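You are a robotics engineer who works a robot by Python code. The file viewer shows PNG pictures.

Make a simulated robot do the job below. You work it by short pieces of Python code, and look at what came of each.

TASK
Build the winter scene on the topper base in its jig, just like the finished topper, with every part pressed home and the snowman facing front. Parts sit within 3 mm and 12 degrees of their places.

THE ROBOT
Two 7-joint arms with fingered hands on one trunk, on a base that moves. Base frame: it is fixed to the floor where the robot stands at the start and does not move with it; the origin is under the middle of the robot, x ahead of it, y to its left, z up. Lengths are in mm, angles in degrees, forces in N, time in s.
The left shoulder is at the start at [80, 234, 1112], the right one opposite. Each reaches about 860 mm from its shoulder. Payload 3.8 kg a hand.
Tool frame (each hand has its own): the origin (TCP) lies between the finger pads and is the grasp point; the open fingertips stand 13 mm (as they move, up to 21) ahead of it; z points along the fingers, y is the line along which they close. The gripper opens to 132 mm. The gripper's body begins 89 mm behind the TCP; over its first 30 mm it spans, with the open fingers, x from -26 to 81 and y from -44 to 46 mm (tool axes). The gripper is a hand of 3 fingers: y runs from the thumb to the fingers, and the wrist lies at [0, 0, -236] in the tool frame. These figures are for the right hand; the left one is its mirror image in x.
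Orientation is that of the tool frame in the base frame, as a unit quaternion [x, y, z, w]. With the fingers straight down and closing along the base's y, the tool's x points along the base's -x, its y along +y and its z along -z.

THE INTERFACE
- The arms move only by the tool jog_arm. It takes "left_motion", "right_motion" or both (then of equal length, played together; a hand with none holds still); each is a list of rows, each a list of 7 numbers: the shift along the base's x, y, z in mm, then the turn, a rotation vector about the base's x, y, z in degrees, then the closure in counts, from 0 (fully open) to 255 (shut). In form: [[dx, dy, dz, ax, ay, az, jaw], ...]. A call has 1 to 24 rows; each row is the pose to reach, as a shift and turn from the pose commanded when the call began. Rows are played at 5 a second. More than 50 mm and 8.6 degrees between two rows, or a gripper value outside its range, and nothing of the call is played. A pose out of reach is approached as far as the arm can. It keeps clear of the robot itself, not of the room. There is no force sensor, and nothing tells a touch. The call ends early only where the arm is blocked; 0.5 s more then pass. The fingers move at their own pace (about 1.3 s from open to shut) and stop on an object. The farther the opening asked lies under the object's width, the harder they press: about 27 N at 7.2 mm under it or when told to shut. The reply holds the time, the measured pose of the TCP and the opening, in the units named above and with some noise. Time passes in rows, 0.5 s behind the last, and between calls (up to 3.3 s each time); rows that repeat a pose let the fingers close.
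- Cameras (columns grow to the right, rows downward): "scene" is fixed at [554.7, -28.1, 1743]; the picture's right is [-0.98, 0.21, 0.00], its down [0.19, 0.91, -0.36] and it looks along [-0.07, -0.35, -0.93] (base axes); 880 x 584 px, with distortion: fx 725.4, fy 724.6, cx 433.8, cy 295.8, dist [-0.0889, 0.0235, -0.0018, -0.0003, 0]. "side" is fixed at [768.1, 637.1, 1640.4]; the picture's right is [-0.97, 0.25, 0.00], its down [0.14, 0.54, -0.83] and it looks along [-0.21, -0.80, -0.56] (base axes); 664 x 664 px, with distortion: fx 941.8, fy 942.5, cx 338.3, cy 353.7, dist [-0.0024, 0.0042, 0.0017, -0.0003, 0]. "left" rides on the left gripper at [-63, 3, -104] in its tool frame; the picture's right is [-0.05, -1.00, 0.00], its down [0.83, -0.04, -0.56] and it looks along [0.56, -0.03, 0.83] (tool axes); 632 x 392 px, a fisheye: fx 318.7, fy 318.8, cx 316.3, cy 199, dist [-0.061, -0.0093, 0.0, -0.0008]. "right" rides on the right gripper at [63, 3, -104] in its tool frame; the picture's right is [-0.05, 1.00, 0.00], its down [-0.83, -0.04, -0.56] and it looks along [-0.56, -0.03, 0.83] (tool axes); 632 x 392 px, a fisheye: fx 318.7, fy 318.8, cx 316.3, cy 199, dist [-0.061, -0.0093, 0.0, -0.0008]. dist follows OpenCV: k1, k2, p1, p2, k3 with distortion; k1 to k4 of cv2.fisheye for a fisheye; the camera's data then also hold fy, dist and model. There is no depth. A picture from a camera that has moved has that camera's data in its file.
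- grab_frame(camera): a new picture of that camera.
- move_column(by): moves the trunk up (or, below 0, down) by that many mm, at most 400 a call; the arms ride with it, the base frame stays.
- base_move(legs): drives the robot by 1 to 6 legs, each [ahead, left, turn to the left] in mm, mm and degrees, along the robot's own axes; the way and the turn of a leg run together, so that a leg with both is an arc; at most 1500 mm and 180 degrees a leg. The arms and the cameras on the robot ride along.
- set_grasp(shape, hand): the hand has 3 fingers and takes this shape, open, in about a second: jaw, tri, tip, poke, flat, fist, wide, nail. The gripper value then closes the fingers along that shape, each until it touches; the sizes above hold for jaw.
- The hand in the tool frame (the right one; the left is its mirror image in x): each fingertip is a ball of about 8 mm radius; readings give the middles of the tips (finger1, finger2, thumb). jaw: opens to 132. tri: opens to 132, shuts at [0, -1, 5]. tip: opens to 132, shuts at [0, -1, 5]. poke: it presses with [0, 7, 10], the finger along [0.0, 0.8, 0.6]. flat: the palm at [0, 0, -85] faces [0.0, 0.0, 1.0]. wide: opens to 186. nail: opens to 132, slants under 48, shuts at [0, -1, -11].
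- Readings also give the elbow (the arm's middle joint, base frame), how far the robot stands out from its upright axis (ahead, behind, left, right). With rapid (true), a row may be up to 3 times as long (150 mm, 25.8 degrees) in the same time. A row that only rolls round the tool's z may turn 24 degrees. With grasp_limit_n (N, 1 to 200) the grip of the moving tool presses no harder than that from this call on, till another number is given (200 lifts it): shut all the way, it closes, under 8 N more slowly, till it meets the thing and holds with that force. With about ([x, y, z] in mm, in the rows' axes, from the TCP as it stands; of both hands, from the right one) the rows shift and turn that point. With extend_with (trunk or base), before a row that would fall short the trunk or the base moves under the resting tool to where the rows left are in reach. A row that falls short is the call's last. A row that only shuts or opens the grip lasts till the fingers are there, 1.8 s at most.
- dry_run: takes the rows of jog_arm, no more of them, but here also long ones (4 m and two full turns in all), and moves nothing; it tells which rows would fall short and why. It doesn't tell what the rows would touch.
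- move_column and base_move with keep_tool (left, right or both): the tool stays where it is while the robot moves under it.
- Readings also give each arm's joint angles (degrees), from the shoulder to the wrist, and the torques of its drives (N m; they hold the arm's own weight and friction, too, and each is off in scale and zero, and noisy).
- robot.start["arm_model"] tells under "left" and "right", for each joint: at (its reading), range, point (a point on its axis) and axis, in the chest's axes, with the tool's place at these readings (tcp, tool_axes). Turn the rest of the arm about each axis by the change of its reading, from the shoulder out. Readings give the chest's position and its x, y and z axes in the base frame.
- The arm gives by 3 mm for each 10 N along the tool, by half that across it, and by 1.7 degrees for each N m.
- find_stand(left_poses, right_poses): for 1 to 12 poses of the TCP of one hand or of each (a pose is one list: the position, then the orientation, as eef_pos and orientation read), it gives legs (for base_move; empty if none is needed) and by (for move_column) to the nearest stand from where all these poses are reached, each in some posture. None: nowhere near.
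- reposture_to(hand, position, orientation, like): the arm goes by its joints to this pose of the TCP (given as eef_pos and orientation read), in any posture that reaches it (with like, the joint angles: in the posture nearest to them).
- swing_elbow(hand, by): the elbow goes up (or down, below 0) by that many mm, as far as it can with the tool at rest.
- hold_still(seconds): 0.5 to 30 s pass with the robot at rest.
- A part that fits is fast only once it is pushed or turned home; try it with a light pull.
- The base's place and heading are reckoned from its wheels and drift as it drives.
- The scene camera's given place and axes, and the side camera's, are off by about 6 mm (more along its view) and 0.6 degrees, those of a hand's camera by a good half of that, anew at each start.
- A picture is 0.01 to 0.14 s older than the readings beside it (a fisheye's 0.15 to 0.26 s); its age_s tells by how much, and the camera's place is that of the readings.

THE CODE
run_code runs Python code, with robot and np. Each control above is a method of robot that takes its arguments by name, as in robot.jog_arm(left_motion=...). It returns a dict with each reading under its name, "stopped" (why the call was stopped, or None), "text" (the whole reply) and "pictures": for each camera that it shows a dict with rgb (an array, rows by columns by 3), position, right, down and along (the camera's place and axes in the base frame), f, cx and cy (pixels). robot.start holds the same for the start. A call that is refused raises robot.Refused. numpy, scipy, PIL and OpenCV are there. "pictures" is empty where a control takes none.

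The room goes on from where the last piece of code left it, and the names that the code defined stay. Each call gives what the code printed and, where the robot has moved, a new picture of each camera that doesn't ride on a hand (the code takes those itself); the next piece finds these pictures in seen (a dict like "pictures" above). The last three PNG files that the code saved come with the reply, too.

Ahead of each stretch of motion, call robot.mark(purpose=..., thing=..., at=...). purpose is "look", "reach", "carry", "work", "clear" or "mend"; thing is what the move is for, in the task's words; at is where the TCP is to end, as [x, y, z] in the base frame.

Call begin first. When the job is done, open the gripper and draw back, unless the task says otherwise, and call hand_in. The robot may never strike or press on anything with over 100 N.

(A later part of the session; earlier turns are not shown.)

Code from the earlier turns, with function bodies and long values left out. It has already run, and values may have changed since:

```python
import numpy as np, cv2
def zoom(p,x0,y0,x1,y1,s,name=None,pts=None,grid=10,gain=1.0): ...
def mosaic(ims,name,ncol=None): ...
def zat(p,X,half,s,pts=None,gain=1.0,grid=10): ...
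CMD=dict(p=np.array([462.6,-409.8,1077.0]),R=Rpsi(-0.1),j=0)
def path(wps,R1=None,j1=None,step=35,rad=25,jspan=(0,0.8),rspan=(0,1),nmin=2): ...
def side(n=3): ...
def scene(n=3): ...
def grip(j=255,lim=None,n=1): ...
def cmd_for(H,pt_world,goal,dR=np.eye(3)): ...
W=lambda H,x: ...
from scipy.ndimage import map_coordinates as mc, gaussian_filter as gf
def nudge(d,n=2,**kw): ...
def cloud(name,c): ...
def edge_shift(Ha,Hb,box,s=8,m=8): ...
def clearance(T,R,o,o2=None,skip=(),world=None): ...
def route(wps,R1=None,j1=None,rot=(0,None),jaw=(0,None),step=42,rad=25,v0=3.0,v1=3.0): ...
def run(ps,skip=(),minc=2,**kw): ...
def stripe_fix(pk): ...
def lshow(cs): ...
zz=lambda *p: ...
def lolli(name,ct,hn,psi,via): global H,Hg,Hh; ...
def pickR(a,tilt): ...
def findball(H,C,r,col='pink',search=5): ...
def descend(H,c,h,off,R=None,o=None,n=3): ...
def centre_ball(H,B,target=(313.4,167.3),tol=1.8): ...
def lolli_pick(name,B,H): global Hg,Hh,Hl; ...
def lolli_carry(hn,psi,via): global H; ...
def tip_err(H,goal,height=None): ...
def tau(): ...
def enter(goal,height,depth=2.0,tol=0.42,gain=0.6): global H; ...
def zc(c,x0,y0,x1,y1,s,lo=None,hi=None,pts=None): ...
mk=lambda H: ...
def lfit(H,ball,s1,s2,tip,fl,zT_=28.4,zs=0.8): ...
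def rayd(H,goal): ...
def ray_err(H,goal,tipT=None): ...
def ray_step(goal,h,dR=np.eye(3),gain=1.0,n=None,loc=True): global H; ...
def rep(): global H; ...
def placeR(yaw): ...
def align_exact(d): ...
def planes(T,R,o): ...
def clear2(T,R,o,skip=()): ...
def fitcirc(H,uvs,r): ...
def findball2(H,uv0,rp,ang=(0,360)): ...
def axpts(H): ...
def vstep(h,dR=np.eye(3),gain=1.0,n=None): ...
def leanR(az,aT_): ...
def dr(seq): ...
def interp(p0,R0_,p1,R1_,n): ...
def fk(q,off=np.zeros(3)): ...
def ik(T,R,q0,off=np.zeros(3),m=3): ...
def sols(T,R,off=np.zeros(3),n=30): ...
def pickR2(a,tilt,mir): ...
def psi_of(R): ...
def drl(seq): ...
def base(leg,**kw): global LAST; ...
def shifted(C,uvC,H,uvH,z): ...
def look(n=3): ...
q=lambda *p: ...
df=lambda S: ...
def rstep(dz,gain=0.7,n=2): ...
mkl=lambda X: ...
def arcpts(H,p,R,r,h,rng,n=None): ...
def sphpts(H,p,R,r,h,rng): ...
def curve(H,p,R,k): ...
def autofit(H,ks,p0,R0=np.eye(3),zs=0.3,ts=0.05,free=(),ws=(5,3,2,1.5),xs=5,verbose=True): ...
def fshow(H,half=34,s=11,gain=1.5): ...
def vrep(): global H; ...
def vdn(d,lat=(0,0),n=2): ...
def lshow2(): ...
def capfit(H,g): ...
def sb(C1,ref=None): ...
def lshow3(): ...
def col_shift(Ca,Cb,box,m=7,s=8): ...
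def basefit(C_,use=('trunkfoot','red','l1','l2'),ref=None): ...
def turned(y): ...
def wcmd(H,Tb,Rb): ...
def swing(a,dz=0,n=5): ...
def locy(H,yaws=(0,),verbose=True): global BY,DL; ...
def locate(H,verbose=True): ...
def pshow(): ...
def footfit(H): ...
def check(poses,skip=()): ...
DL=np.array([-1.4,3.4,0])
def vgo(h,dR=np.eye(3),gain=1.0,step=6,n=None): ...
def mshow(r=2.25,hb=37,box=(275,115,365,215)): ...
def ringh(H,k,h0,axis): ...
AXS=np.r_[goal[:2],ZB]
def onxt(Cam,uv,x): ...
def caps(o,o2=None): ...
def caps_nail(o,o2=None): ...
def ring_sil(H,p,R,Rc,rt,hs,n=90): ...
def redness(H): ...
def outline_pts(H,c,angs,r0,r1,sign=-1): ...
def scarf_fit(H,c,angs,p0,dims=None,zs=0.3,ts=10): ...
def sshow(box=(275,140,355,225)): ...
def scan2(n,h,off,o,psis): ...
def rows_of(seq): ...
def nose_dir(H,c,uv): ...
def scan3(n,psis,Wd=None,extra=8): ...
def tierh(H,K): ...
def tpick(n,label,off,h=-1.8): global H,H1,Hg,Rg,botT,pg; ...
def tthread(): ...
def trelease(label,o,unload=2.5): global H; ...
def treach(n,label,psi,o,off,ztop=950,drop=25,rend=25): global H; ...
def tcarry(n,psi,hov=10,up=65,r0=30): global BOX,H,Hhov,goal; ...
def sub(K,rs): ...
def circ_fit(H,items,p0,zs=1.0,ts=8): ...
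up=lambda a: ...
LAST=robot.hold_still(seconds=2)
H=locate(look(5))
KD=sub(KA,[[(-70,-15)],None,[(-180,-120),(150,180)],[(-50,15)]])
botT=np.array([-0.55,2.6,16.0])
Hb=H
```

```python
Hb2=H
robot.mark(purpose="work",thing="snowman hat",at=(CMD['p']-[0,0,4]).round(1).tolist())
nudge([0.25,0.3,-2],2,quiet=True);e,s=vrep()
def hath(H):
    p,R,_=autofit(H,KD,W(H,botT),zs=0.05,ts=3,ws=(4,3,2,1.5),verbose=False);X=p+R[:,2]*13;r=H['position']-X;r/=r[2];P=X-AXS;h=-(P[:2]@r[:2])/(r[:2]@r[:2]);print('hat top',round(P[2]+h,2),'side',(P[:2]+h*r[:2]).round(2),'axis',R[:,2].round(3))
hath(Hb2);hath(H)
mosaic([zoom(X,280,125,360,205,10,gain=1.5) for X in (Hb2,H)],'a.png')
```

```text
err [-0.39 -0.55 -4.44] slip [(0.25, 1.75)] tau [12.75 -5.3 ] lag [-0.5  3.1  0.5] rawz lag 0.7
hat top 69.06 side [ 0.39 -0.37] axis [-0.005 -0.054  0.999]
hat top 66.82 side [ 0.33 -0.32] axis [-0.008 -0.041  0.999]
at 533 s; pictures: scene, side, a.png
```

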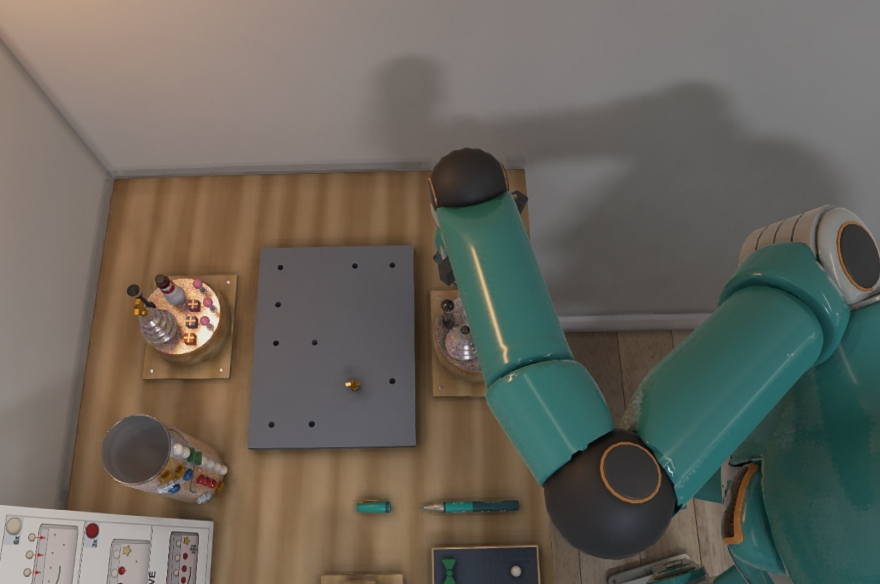

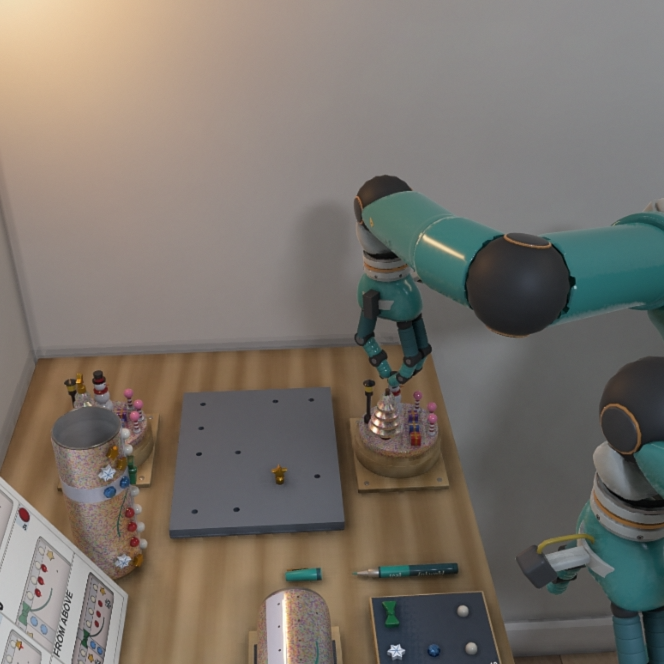

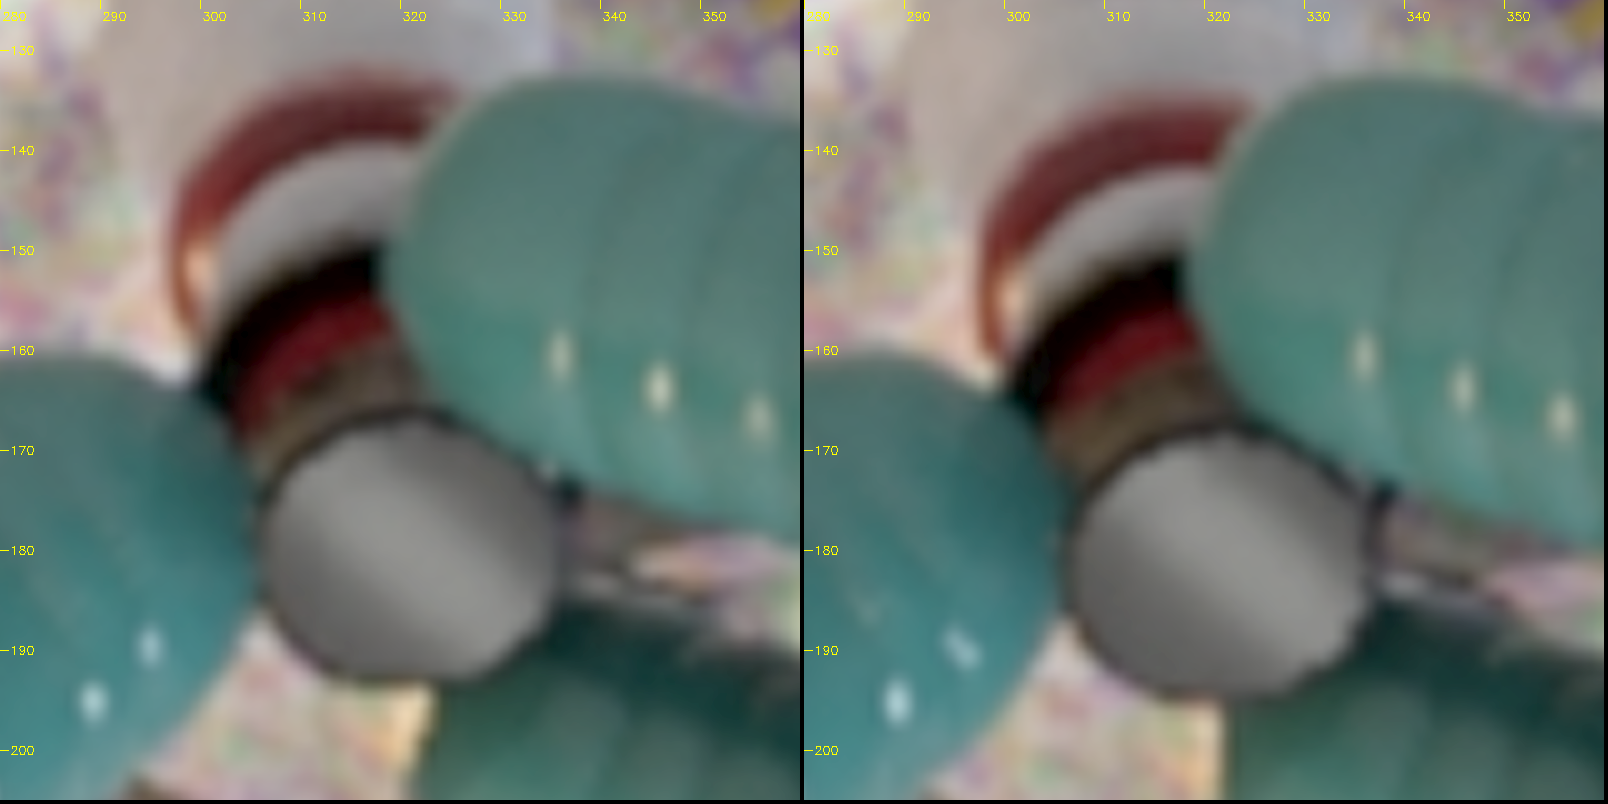

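```python
Hb3=H
def hatgap(H):
    a,_,_=autofit(H,[['s',7.85,6.8,[(-60,-10)],(0,-1,-1)]],AXS+[-0.5,-0.9,41.8],zs=0.01,ws=(3,2,1.5),verbose=False)
    u=313;im=np.log(H['rgb'].astype(np.float32)+12)[:,u-1:u+2].mean(1);vv=np.arange(130,175,0.1)
    pr=np.stack([np.interp(vv,np.arange(im.shape[0]),im[:,c]) for c in range(3)],1);g=np.gradient(gf(pr[:,1],5))
    i=np.argmax(g[:200]);j=i+20+np.argmin(g[i+20:i+140]);print('head edge',round(vv[i],2),'brim edge',round(vv[j],2),'gap',round(vv[j]-vv[i],2))
nudge([0.1,0.1,-4],2,quiet=True);e,s=vrep()
for X in(Hb,Hb2,Hb3,H): hatgap(X)
mosaic([zoom(X,280,125,360,205,10,gain=1.5) for X in (Hb3,H)],'a.png');print(LAST['right_fingertips'])
```

```text
err [ 0.1   0.71 -7.47] slip [(1.125, 4.25)] tau [12.75 -4.79] lag [-0.2  4.3  1.4] rawz lag 1.6
head edge 139.7 brim edge 150.2 gap 10.5
head edge 139.7 brim edge 150.6 gap 10.9
head edge 142.5 brim edge 151.7 gap 9.2
head edge 144.3 brim edge 154.2 gap 9.9
[[12.2, 11.0, 5.3], [-11.5, 10.6, 5.7], [-0.2, -11.2, 2.9]]
at 534 s; pictures: scene, side, a.png
```

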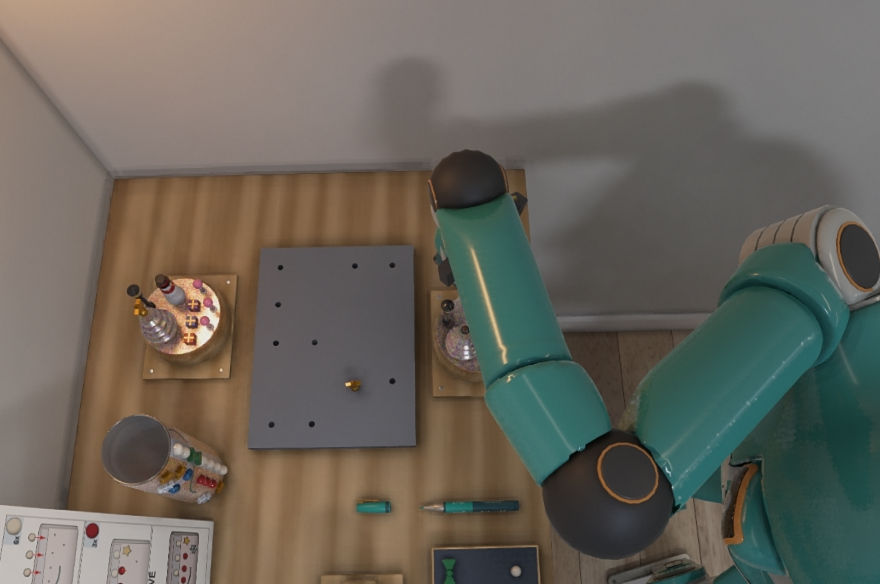

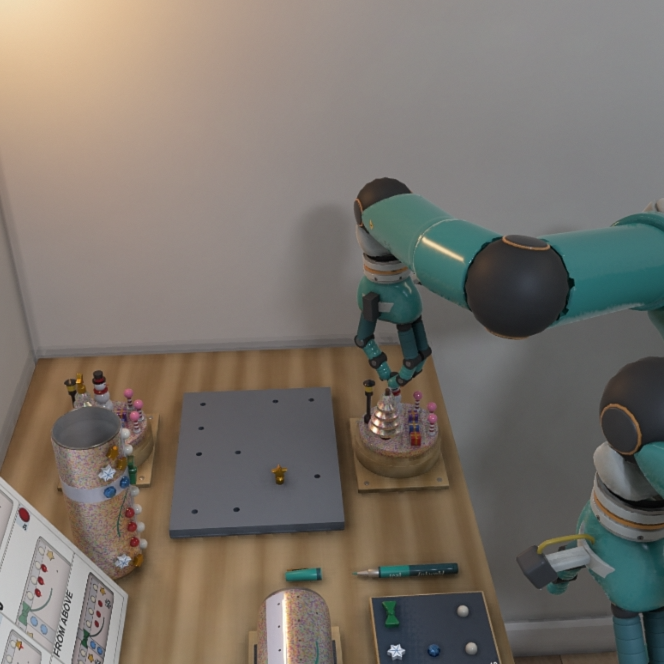

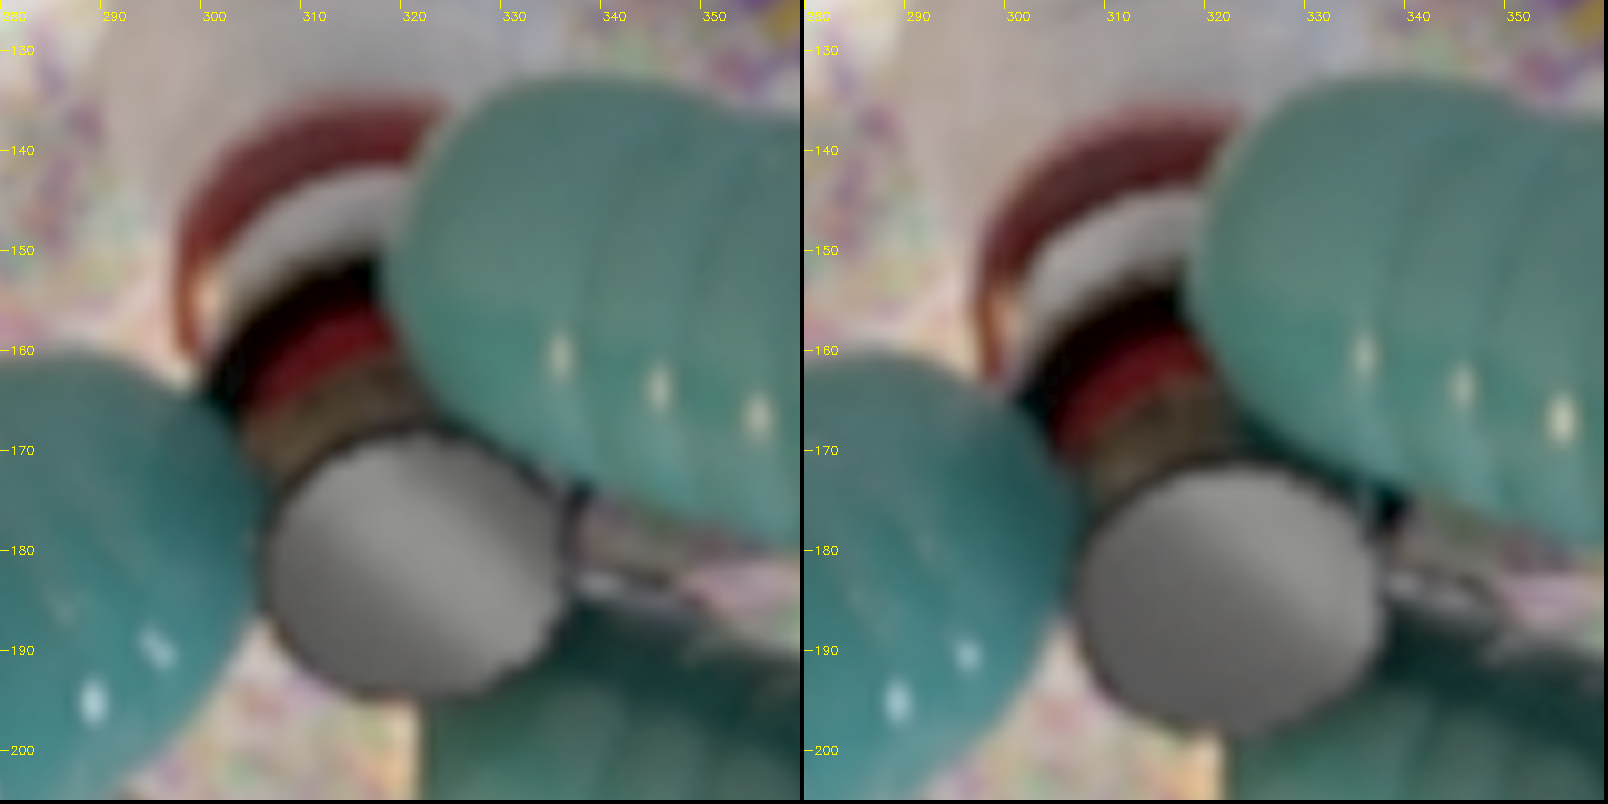

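```python
import inspect
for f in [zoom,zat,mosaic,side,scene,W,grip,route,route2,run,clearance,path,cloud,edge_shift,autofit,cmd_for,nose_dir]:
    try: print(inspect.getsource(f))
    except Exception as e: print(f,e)
vrep()
from PIL import Image
Image.fromarray(H['rgb'].astype(np.uint8)).resize((1264,784),Image.LANCZOS).save('h.png')
```

```text
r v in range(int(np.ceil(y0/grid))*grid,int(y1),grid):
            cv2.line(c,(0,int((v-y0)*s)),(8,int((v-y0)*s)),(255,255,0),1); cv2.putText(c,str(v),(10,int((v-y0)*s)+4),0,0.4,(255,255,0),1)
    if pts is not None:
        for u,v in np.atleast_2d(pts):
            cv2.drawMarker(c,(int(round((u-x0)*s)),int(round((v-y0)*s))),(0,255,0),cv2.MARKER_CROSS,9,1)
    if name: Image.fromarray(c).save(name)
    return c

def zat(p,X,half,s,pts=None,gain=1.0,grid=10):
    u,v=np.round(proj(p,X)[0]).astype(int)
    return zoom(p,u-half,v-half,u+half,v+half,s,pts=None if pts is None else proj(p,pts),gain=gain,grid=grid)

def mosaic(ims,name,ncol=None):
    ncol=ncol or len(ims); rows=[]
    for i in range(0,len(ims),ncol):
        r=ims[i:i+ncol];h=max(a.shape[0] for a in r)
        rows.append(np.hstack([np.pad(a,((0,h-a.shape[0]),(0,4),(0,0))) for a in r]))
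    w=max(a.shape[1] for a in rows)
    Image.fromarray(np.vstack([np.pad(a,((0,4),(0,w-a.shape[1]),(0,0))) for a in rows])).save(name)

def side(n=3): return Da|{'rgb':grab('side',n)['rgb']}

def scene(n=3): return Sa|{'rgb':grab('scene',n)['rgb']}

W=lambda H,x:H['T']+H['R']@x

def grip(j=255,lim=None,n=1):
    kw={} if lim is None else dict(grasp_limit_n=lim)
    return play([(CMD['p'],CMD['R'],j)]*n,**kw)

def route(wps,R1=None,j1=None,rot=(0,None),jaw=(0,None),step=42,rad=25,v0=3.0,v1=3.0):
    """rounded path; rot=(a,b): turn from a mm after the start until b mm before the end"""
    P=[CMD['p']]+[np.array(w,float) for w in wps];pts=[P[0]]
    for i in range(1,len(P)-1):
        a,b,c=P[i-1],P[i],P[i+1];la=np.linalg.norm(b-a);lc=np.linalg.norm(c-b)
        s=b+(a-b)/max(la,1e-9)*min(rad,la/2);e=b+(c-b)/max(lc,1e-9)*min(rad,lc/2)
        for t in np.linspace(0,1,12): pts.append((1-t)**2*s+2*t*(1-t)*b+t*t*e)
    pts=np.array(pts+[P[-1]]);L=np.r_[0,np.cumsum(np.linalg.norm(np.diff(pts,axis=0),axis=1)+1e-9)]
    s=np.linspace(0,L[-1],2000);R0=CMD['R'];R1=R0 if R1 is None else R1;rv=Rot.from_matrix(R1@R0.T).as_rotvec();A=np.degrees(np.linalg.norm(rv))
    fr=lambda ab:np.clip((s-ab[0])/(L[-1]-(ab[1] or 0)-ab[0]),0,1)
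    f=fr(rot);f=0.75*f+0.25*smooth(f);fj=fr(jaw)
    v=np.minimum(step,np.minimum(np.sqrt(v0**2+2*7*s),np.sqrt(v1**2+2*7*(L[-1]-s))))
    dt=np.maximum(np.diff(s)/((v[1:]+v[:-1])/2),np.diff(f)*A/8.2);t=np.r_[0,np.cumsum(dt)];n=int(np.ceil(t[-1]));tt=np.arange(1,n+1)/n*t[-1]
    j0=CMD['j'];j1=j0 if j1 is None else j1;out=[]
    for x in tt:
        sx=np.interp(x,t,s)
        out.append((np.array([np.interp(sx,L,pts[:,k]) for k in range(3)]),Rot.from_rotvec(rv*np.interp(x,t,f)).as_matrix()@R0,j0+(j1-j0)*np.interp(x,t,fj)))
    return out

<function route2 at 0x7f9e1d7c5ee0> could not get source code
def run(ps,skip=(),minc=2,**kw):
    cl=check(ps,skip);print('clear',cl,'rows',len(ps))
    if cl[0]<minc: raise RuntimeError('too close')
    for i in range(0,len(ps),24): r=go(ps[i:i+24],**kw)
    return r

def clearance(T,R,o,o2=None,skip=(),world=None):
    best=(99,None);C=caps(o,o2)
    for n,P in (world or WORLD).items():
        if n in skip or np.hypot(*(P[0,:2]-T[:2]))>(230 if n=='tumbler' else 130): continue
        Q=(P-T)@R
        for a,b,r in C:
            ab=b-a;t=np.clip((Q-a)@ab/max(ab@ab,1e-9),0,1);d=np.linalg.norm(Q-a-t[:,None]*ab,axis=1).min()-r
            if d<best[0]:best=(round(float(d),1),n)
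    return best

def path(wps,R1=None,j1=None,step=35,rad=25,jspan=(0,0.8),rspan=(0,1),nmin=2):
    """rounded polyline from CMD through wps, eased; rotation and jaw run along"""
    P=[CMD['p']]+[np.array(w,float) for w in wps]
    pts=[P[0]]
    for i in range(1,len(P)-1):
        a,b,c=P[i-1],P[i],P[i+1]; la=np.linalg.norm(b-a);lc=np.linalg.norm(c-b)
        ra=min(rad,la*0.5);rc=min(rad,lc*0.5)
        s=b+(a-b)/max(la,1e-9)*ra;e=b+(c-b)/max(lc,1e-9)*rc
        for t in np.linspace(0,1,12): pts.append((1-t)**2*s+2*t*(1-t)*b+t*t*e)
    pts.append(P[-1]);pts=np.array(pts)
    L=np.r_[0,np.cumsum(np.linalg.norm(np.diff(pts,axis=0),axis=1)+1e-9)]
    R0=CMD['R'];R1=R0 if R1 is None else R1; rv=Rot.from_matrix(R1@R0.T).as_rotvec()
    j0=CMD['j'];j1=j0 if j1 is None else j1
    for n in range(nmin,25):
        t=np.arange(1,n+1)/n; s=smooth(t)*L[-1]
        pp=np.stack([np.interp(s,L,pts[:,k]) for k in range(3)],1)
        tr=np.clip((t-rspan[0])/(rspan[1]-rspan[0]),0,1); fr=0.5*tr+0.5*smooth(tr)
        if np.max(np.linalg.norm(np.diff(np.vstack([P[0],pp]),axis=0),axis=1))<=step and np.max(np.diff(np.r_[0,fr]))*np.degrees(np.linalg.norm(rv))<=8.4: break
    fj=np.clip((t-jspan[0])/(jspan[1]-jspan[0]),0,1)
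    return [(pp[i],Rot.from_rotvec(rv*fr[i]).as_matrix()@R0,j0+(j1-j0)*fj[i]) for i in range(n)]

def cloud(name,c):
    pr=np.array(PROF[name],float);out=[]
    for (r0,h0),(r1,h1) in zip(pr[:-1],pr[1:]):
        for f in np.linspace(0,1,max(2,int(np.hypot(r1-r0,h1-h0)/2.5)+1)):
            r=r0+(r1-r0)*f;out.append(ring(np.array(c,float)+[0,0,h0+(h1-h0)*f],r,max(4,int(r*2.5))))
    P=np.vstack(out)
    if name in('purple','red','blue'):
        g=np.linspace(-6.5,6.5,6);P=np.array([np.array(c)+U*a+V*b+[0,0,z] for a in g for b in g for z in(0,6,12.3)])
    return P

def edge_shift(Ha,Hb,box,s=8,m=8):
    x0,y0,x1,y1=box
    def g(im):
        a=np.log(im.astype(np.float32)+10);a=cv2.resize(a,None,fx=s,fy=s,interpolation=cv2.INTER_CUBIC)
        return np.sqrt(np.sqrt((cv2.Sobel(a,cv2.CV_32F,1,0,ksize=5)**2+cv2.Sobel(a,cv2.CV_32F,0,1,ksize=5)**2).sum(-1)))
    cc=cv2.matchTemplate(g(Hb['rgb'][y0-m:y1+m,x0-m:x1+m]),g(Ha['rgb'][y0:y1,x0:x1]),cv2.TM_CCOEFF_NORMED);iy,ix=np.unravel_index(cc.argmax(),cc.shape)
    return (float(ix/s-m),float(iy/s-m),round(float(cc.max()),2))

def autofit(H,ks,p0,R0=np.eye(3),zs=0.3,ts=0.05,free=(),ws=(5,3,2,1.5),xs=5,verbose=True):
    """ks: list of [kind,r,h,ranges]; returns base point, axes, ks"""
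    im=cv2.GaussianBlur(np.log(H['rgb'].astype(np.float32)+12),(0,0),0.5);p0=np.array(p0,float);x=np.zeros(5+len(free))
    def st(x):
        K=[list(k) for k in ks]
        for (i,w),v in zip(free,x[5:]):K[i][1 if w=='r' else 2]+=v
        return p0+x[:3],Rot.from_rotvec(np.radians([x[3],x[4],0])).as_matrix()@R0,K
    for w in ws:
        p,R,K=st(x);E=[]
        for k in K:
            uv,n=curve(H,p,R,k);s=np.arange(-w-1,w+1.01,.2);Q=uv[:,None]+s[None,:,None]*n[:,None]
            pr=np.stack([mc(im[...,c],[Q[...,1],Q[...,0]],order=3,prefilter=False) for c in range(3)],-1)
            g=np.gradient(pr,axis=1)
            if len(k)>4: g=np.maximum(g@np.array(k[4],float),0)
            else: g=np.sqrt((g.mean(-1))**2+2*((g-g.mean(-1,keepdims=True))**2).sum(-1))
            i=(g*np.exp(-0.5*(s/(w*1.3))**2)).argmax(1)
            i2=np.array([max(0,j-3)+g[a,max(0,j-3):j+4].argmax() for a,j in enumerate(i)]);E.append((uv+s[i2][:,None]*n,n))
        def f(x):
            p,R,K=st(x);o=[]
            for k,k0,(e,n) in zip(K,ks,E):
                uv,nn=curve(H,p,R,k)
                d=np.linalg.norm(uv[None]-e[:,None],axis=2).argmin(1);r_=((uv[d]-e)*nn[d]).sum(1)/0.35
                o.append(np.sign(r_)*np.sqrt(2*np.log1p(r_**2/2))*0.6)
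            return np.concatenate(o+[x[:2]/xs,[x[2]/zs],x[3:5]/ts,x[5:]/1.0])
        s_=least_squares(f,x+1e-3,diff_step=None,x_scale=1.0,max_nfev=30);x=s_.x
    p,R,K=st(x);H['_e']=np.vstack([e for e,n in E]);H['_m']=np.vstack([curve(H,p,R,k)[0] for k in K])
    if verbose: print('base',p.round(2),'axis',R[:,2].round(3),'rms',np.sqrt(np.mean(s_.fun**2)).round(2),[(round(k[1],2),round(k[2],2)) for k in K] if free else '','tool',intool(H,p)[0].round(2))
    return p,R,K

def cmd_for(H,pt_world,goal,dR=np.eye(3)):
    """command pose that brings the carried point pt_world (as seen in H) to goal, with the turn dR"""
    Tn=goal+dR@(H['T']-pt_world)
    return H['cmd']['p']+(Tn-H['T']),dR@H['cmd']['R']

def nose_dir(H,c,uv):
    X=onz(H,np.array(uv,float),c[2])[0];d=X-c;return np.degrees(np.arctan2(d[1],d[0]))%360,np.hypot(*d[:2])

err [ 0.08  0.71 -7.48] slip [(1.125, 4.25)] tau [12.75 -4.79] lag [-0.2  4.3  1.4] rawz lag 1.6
at 534 s; pictures: h.png
```

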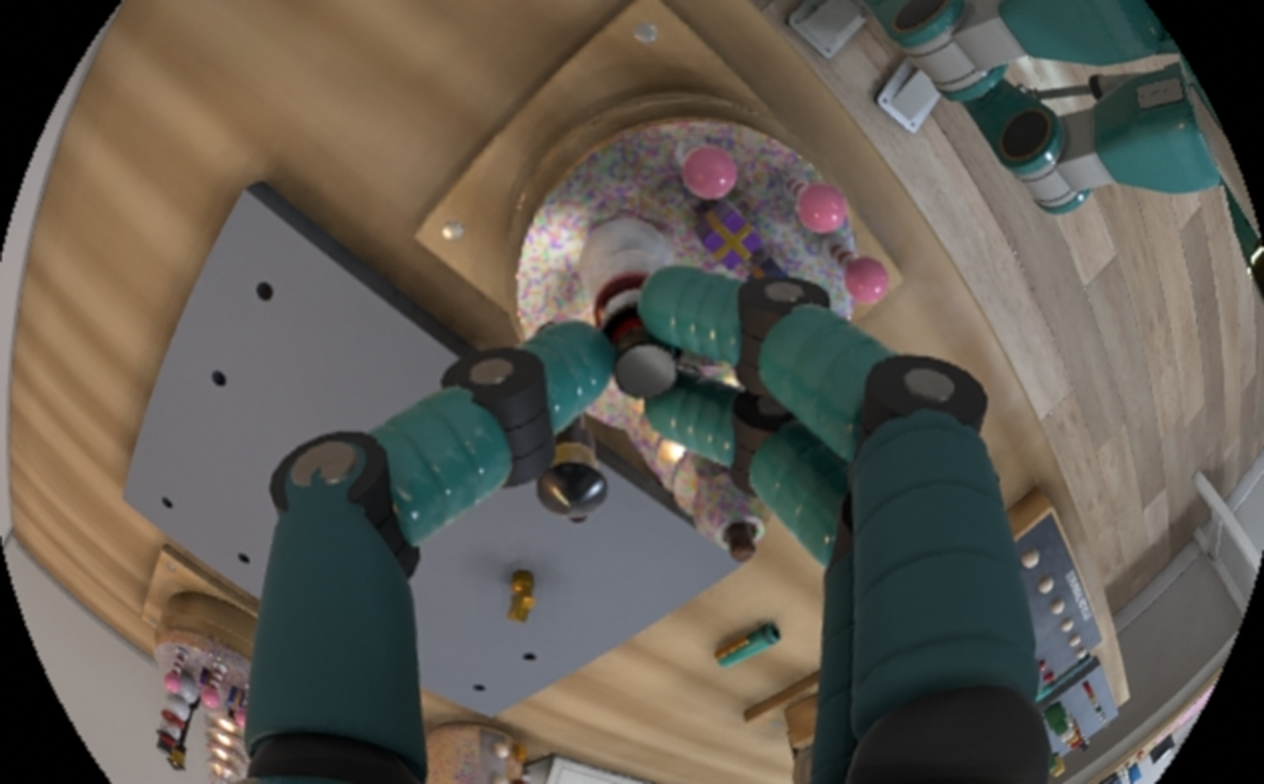

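```python
S=side();C=scene()
mosaic([zoom(H,275,110,365,210,7,gain=1.6),zat(S,AXS+[0,0,52],35,9,gain=1.3),zat(C,AXS+[0,0,52],30,9,gain=1.3)],'m.png')
print(LAST['right_fingertips'] if 'right_fingertips' in LAST else [k for k in LAST]);hath(H)
```

```text
[[12.2, 11.0, 5.3], [-11.5, 10.6, 5.7], [-0.2, -11.2, 2.9]]
hat top 68.16 side [-0.01  0.01] axis [-0.015 -0.022  1.   ]
at 534 s; pictures: m.png
```

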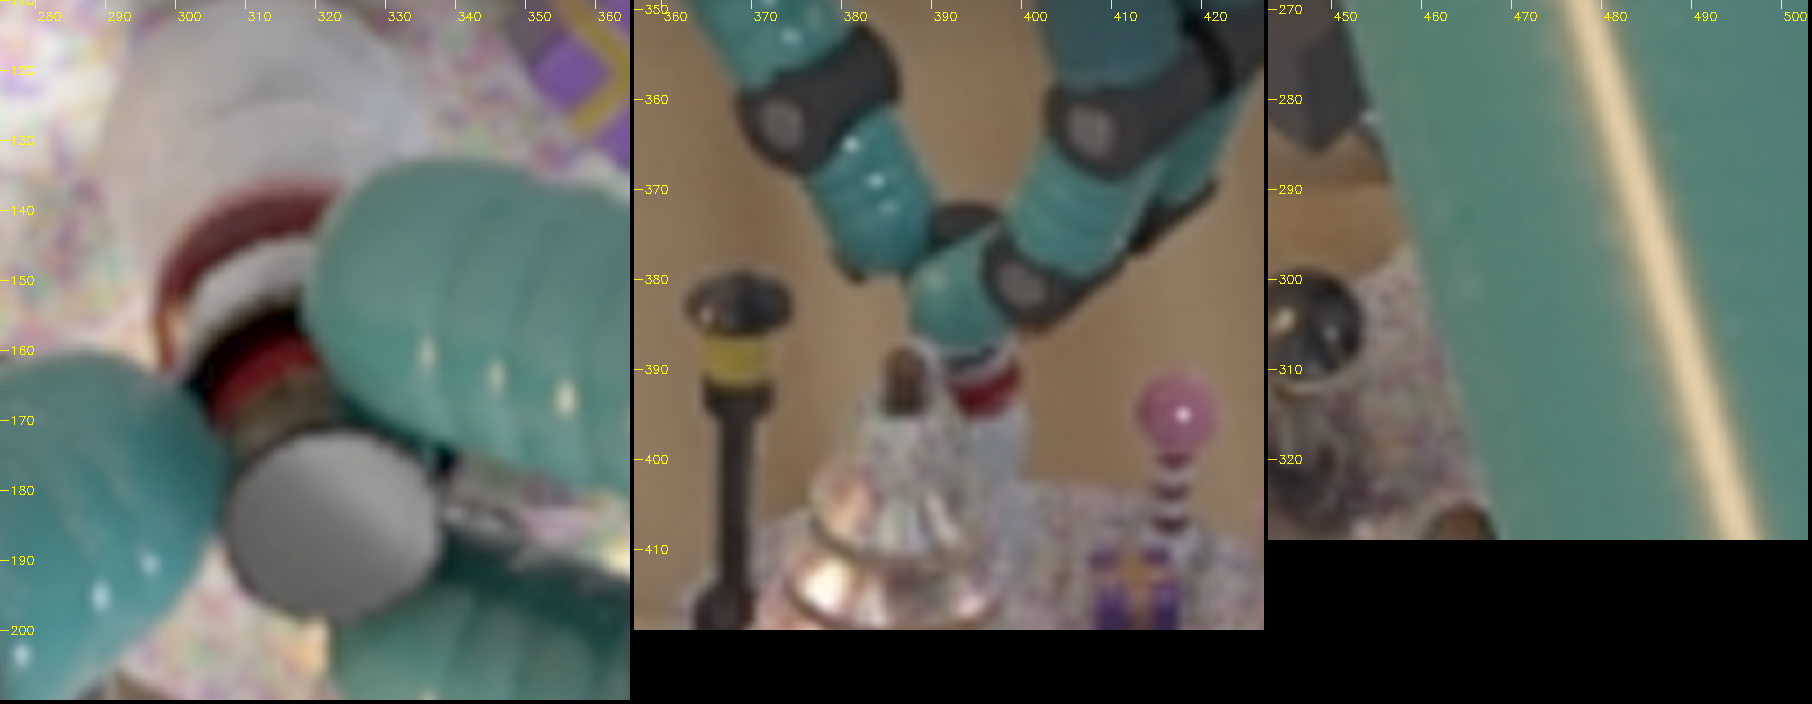

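```python
robot.mark(purpose="work",thing="hat",at=(CMD['p']-[0,0,3]).round(1).tolist())
vdn(2.0);hath(H);hatgap(H);print(LAST['right_fingertips'] if 'right_fingertips' in LAST else '')
S=side()
mosaic([zoom(H,275,110,365,210,7,gain=1.6),zat(S,AXS+[0,0,52],35,9,gain=1.3)],'m.png')
```

```text
err [ 0.05 -0.02 -8.37] slip [(1.125, 4.75)] tau [11.33 -3.9 ] lag [-0.2  3.6  2.5] rawz lag 2.7
hat top 66.55 side [ 0.34 -0.33] axis [-0.025 -0.028  0.999]
head edge 145.1 brim edge 154.4 gap 9.3
[[12.2, 11.0, 5.3], [-12.2, 11.3, 4.2], [-0.2, -11.2, 2.9]]
at 534 s; pictures: scene, side, m.png
```

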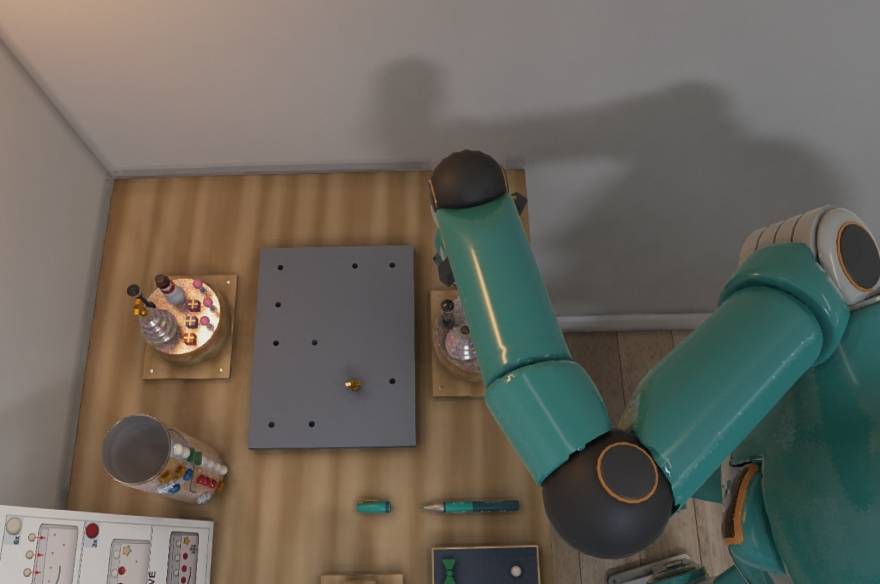

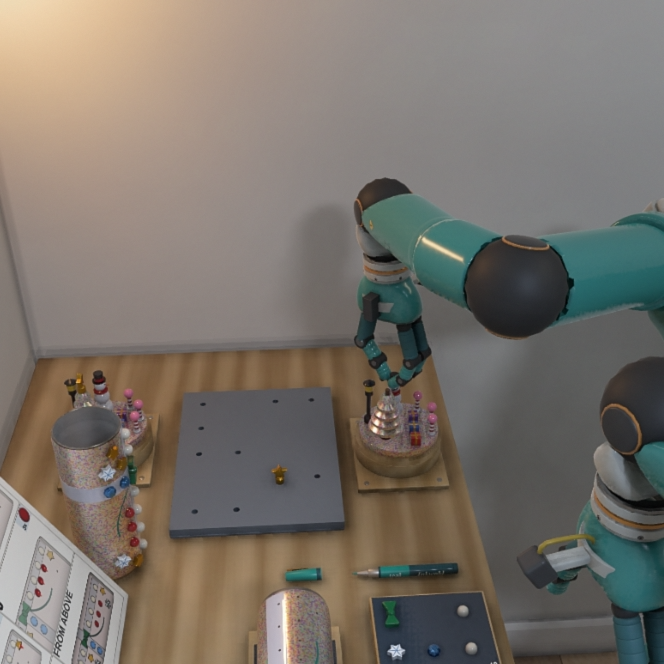

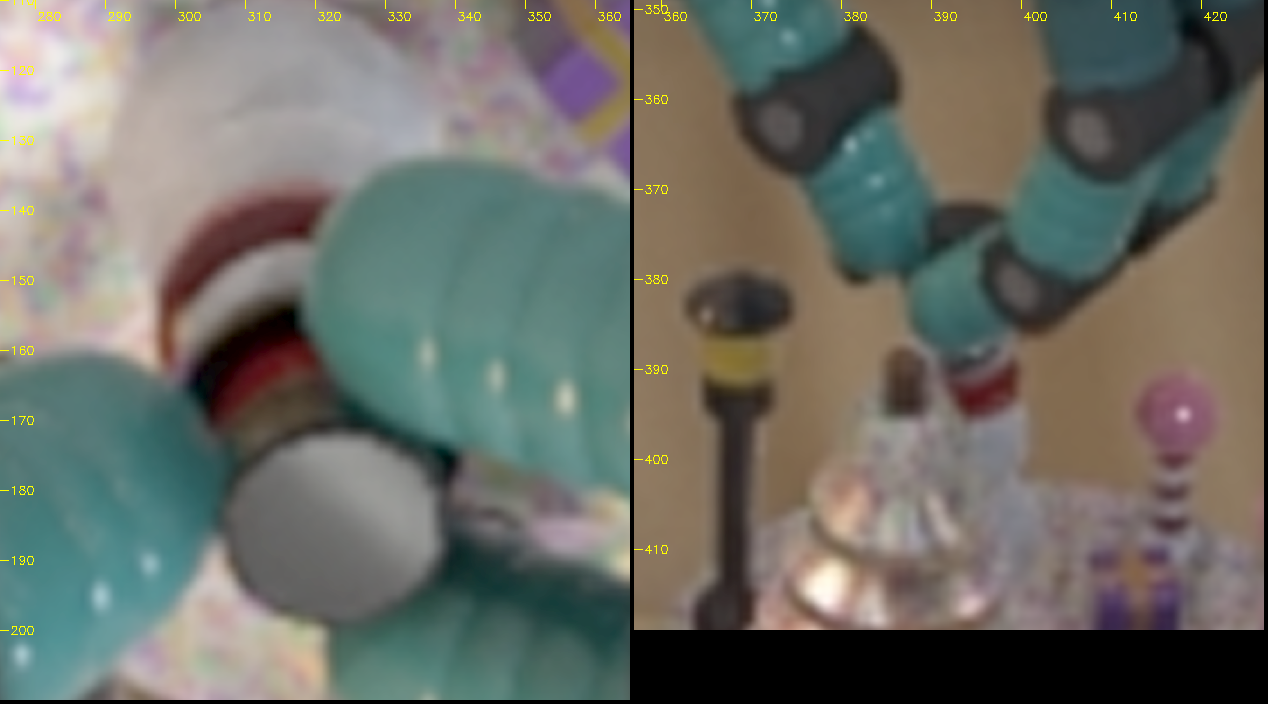

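```python
vdn(1.8);hath(H);hatgap(H);print([ (k,v) for k,v in LAST.items() if k.startswith('right') and 'tip' in k])
S=side()
mosaic([zoom(H,275,110,365,210,7,gain=1.6),zat(S,AXS+[0,0,52],35,9,gain=1.3)],'m.png')
```

```text
err [ 0.42  0.47 -9.18] slip [(2.0, 5.75)] tau [11.24 -3.35] lag [0.1 4.1 3.5] rawz lag 3.4
hat top 67.39 side [ 0.11 -0.11] axis [-0.028 -0.012  1.   ]
head edge 145.5 brim edge 154.9 gap 9.4
[('right_fingertips', [[12.3, 10.6, 3.8], [-12.2, 11.3, 4.2], [-0.2, -11.2, 2.9]])]
at 535 s; pictures: scene, side, m.png
```

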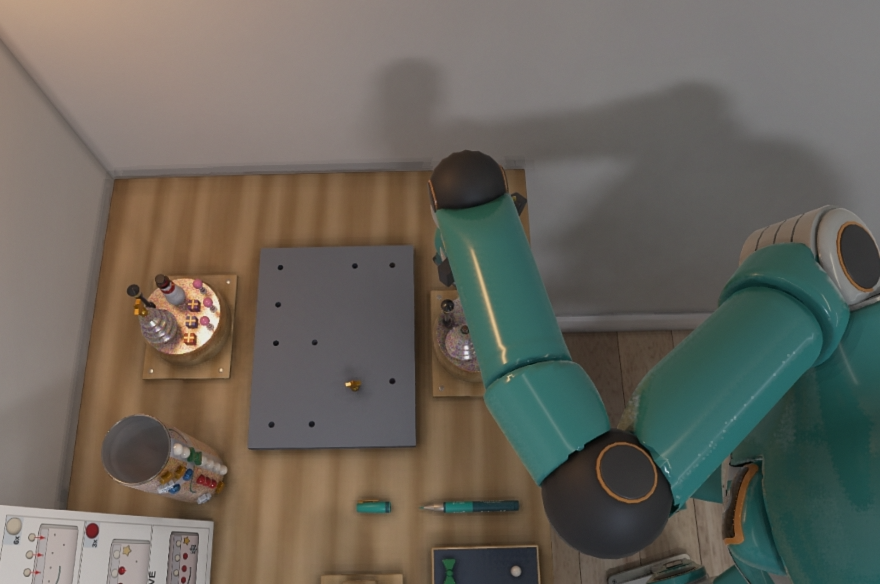

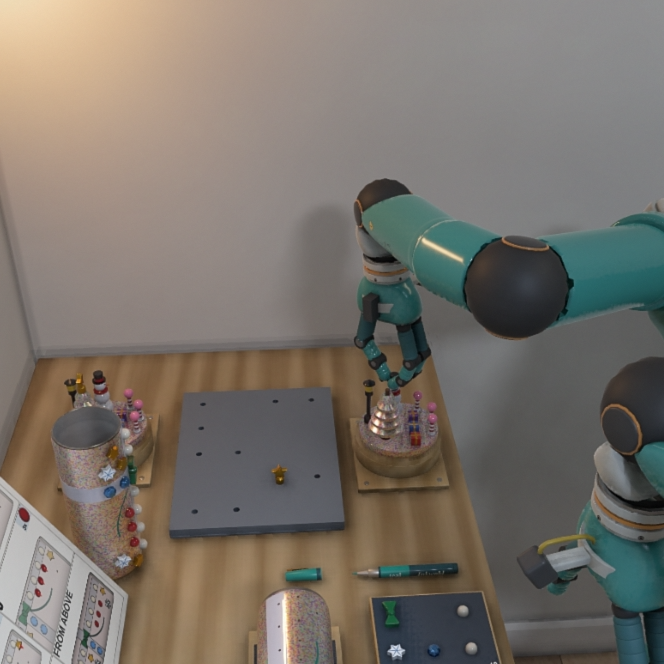

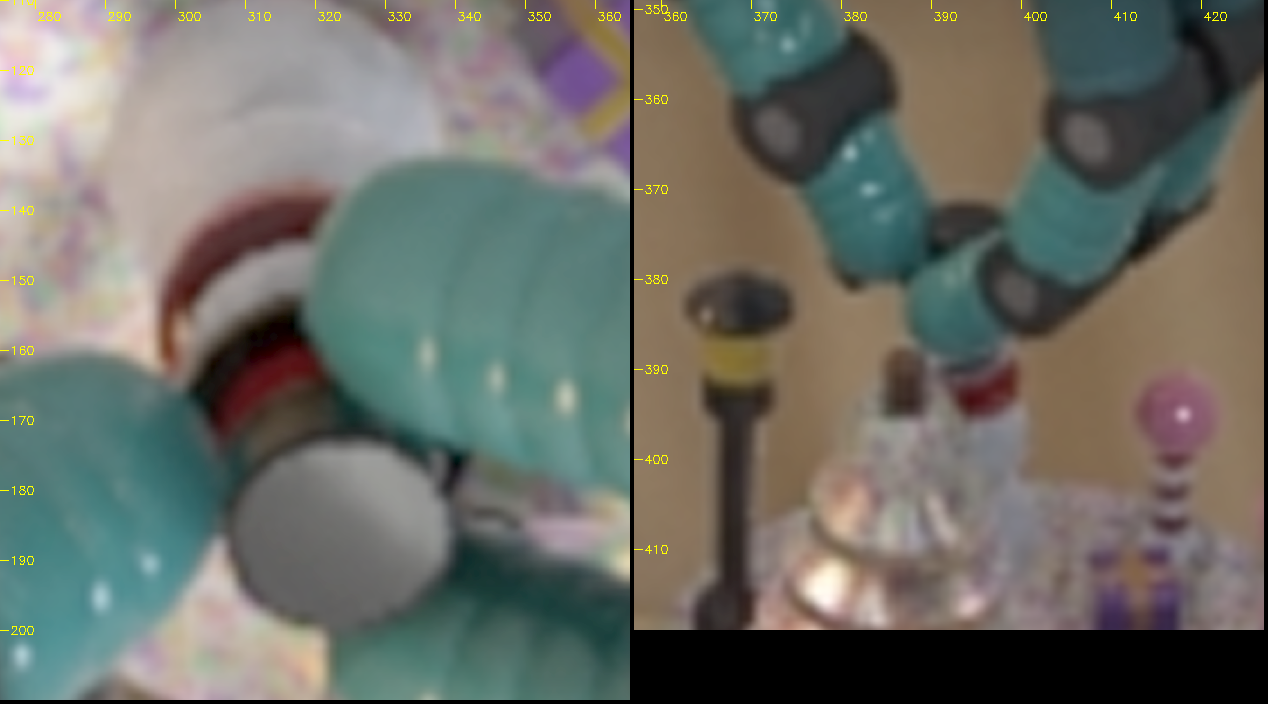

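```python
vdn(1.4);hath(H);hatgap(H);print(LAST['right_fingertips']);Hp=H
S=side()
mosaic([zoom(H,275,110,365,210,7,gain=1.6),zat(S,AXS+[0,0,52],35,9,gain=1.3)],'m.png')
```

```text
err [ 0.75  0.14 -9.89] slip [(2.75, 6.0)] tau [10.09 -2.86] lag [0.5 3.7 4.2] rawz lag 4.7
hat top 66.91 side [ 0.38 -0.36] axis [-0.091  0.036  0.995]
head edge 145.7 brim edge 156.0 gap 10.3
[[12.3, 10.6, 3.8], [-12.2, 11.3, 4.2], [-0.1, -11.6, 2.1]]
at 536 s; pictures: scene, side, m.png
```

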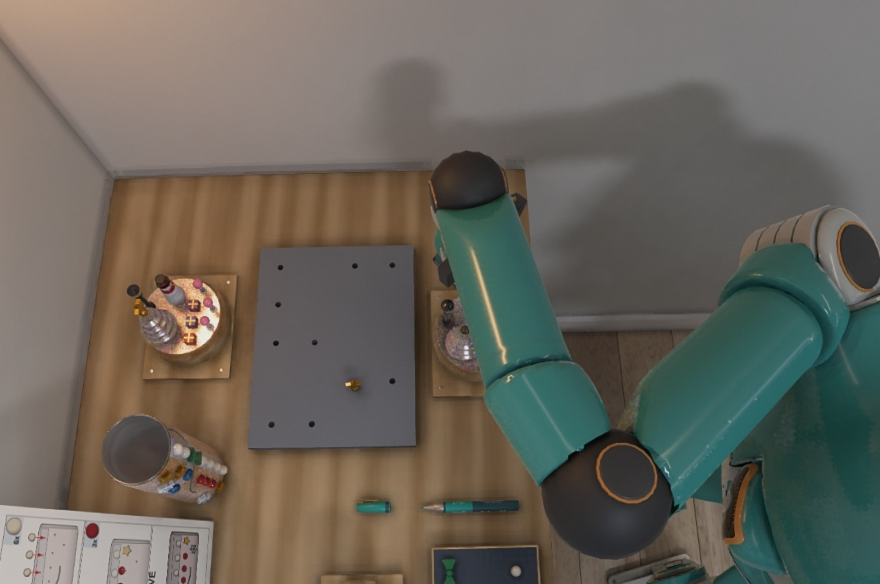

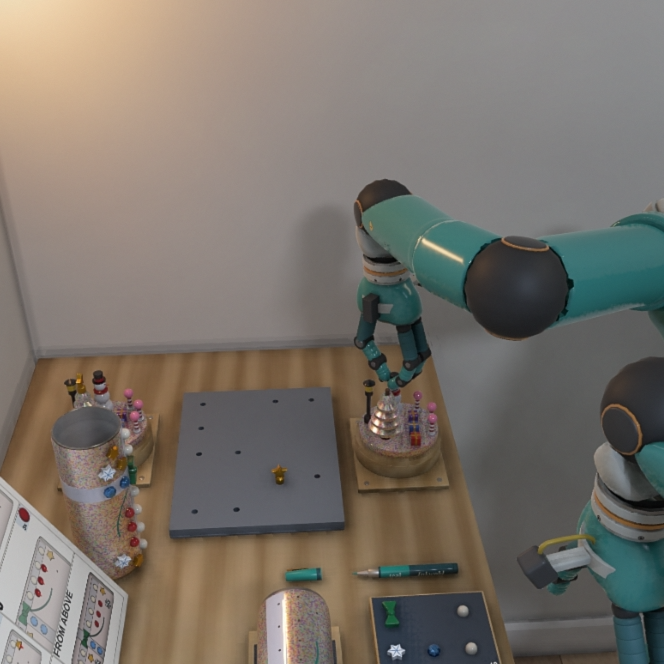

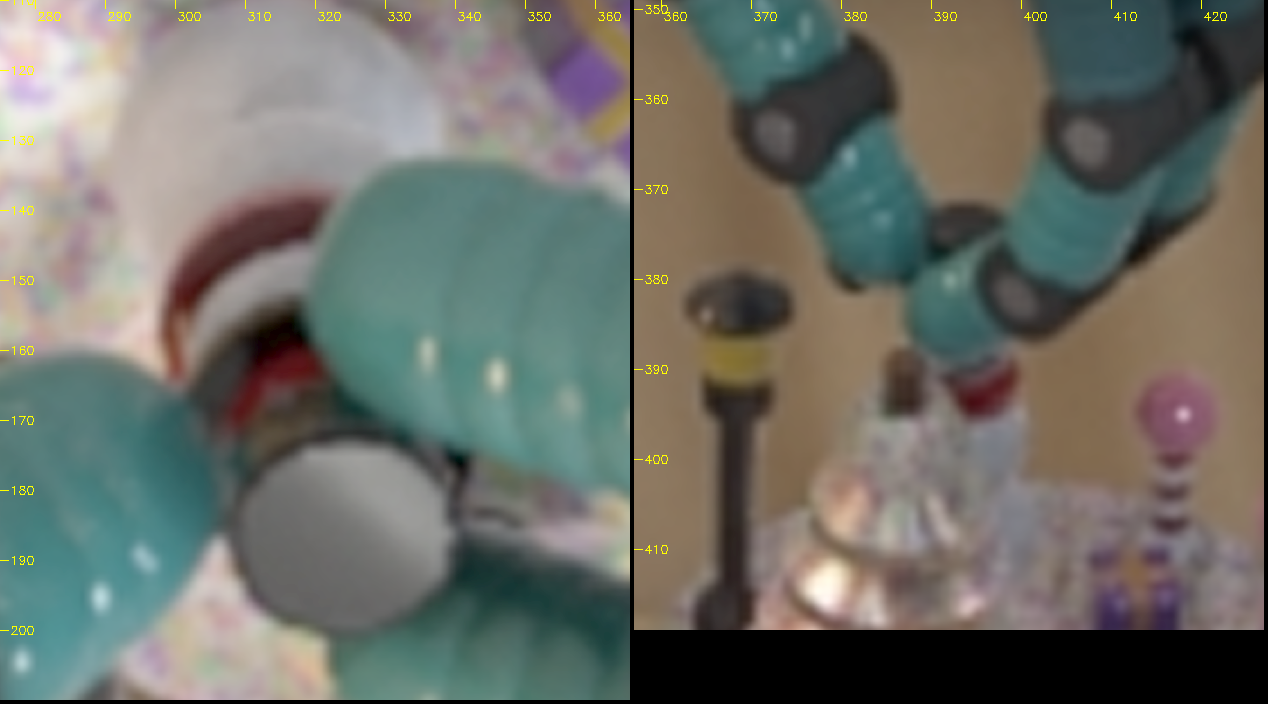

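```python
robot.mark(purpose="work",thing="hat (light pull)",at=(CMD['p']+[0,0,8]).round(1).tolist())
nudge([0,0,8.5],4,quiet=True);vrep();hath(H);hatgap(H);print(LAST['right_fingertips'])
S=side()
mosaic([zoom(H,275,110,365,210,7,gain=1.6),zat(S,AXS+[0,0,52],35,9,gain=1.3)],'m.png')
```

```text
err [ 0.12  0.08 -7.68] slip [(2.875, 3.875)] tau [13.47 -5.45] lag [-0.2  3.7 -2.1] rawz lag -0.0
hat top 66.79 side [-0.15  0.14] axis [-0.048  0.006  0.999]
head edge 144.3 brim edge 153.7 gap 9.4
[[11.9, 10.9, 4.9], [-12.3, 11.0, 5.0], [-0.1, -11.6, 2.1]]
at 537 s; pictures: scene, side, m.png
```

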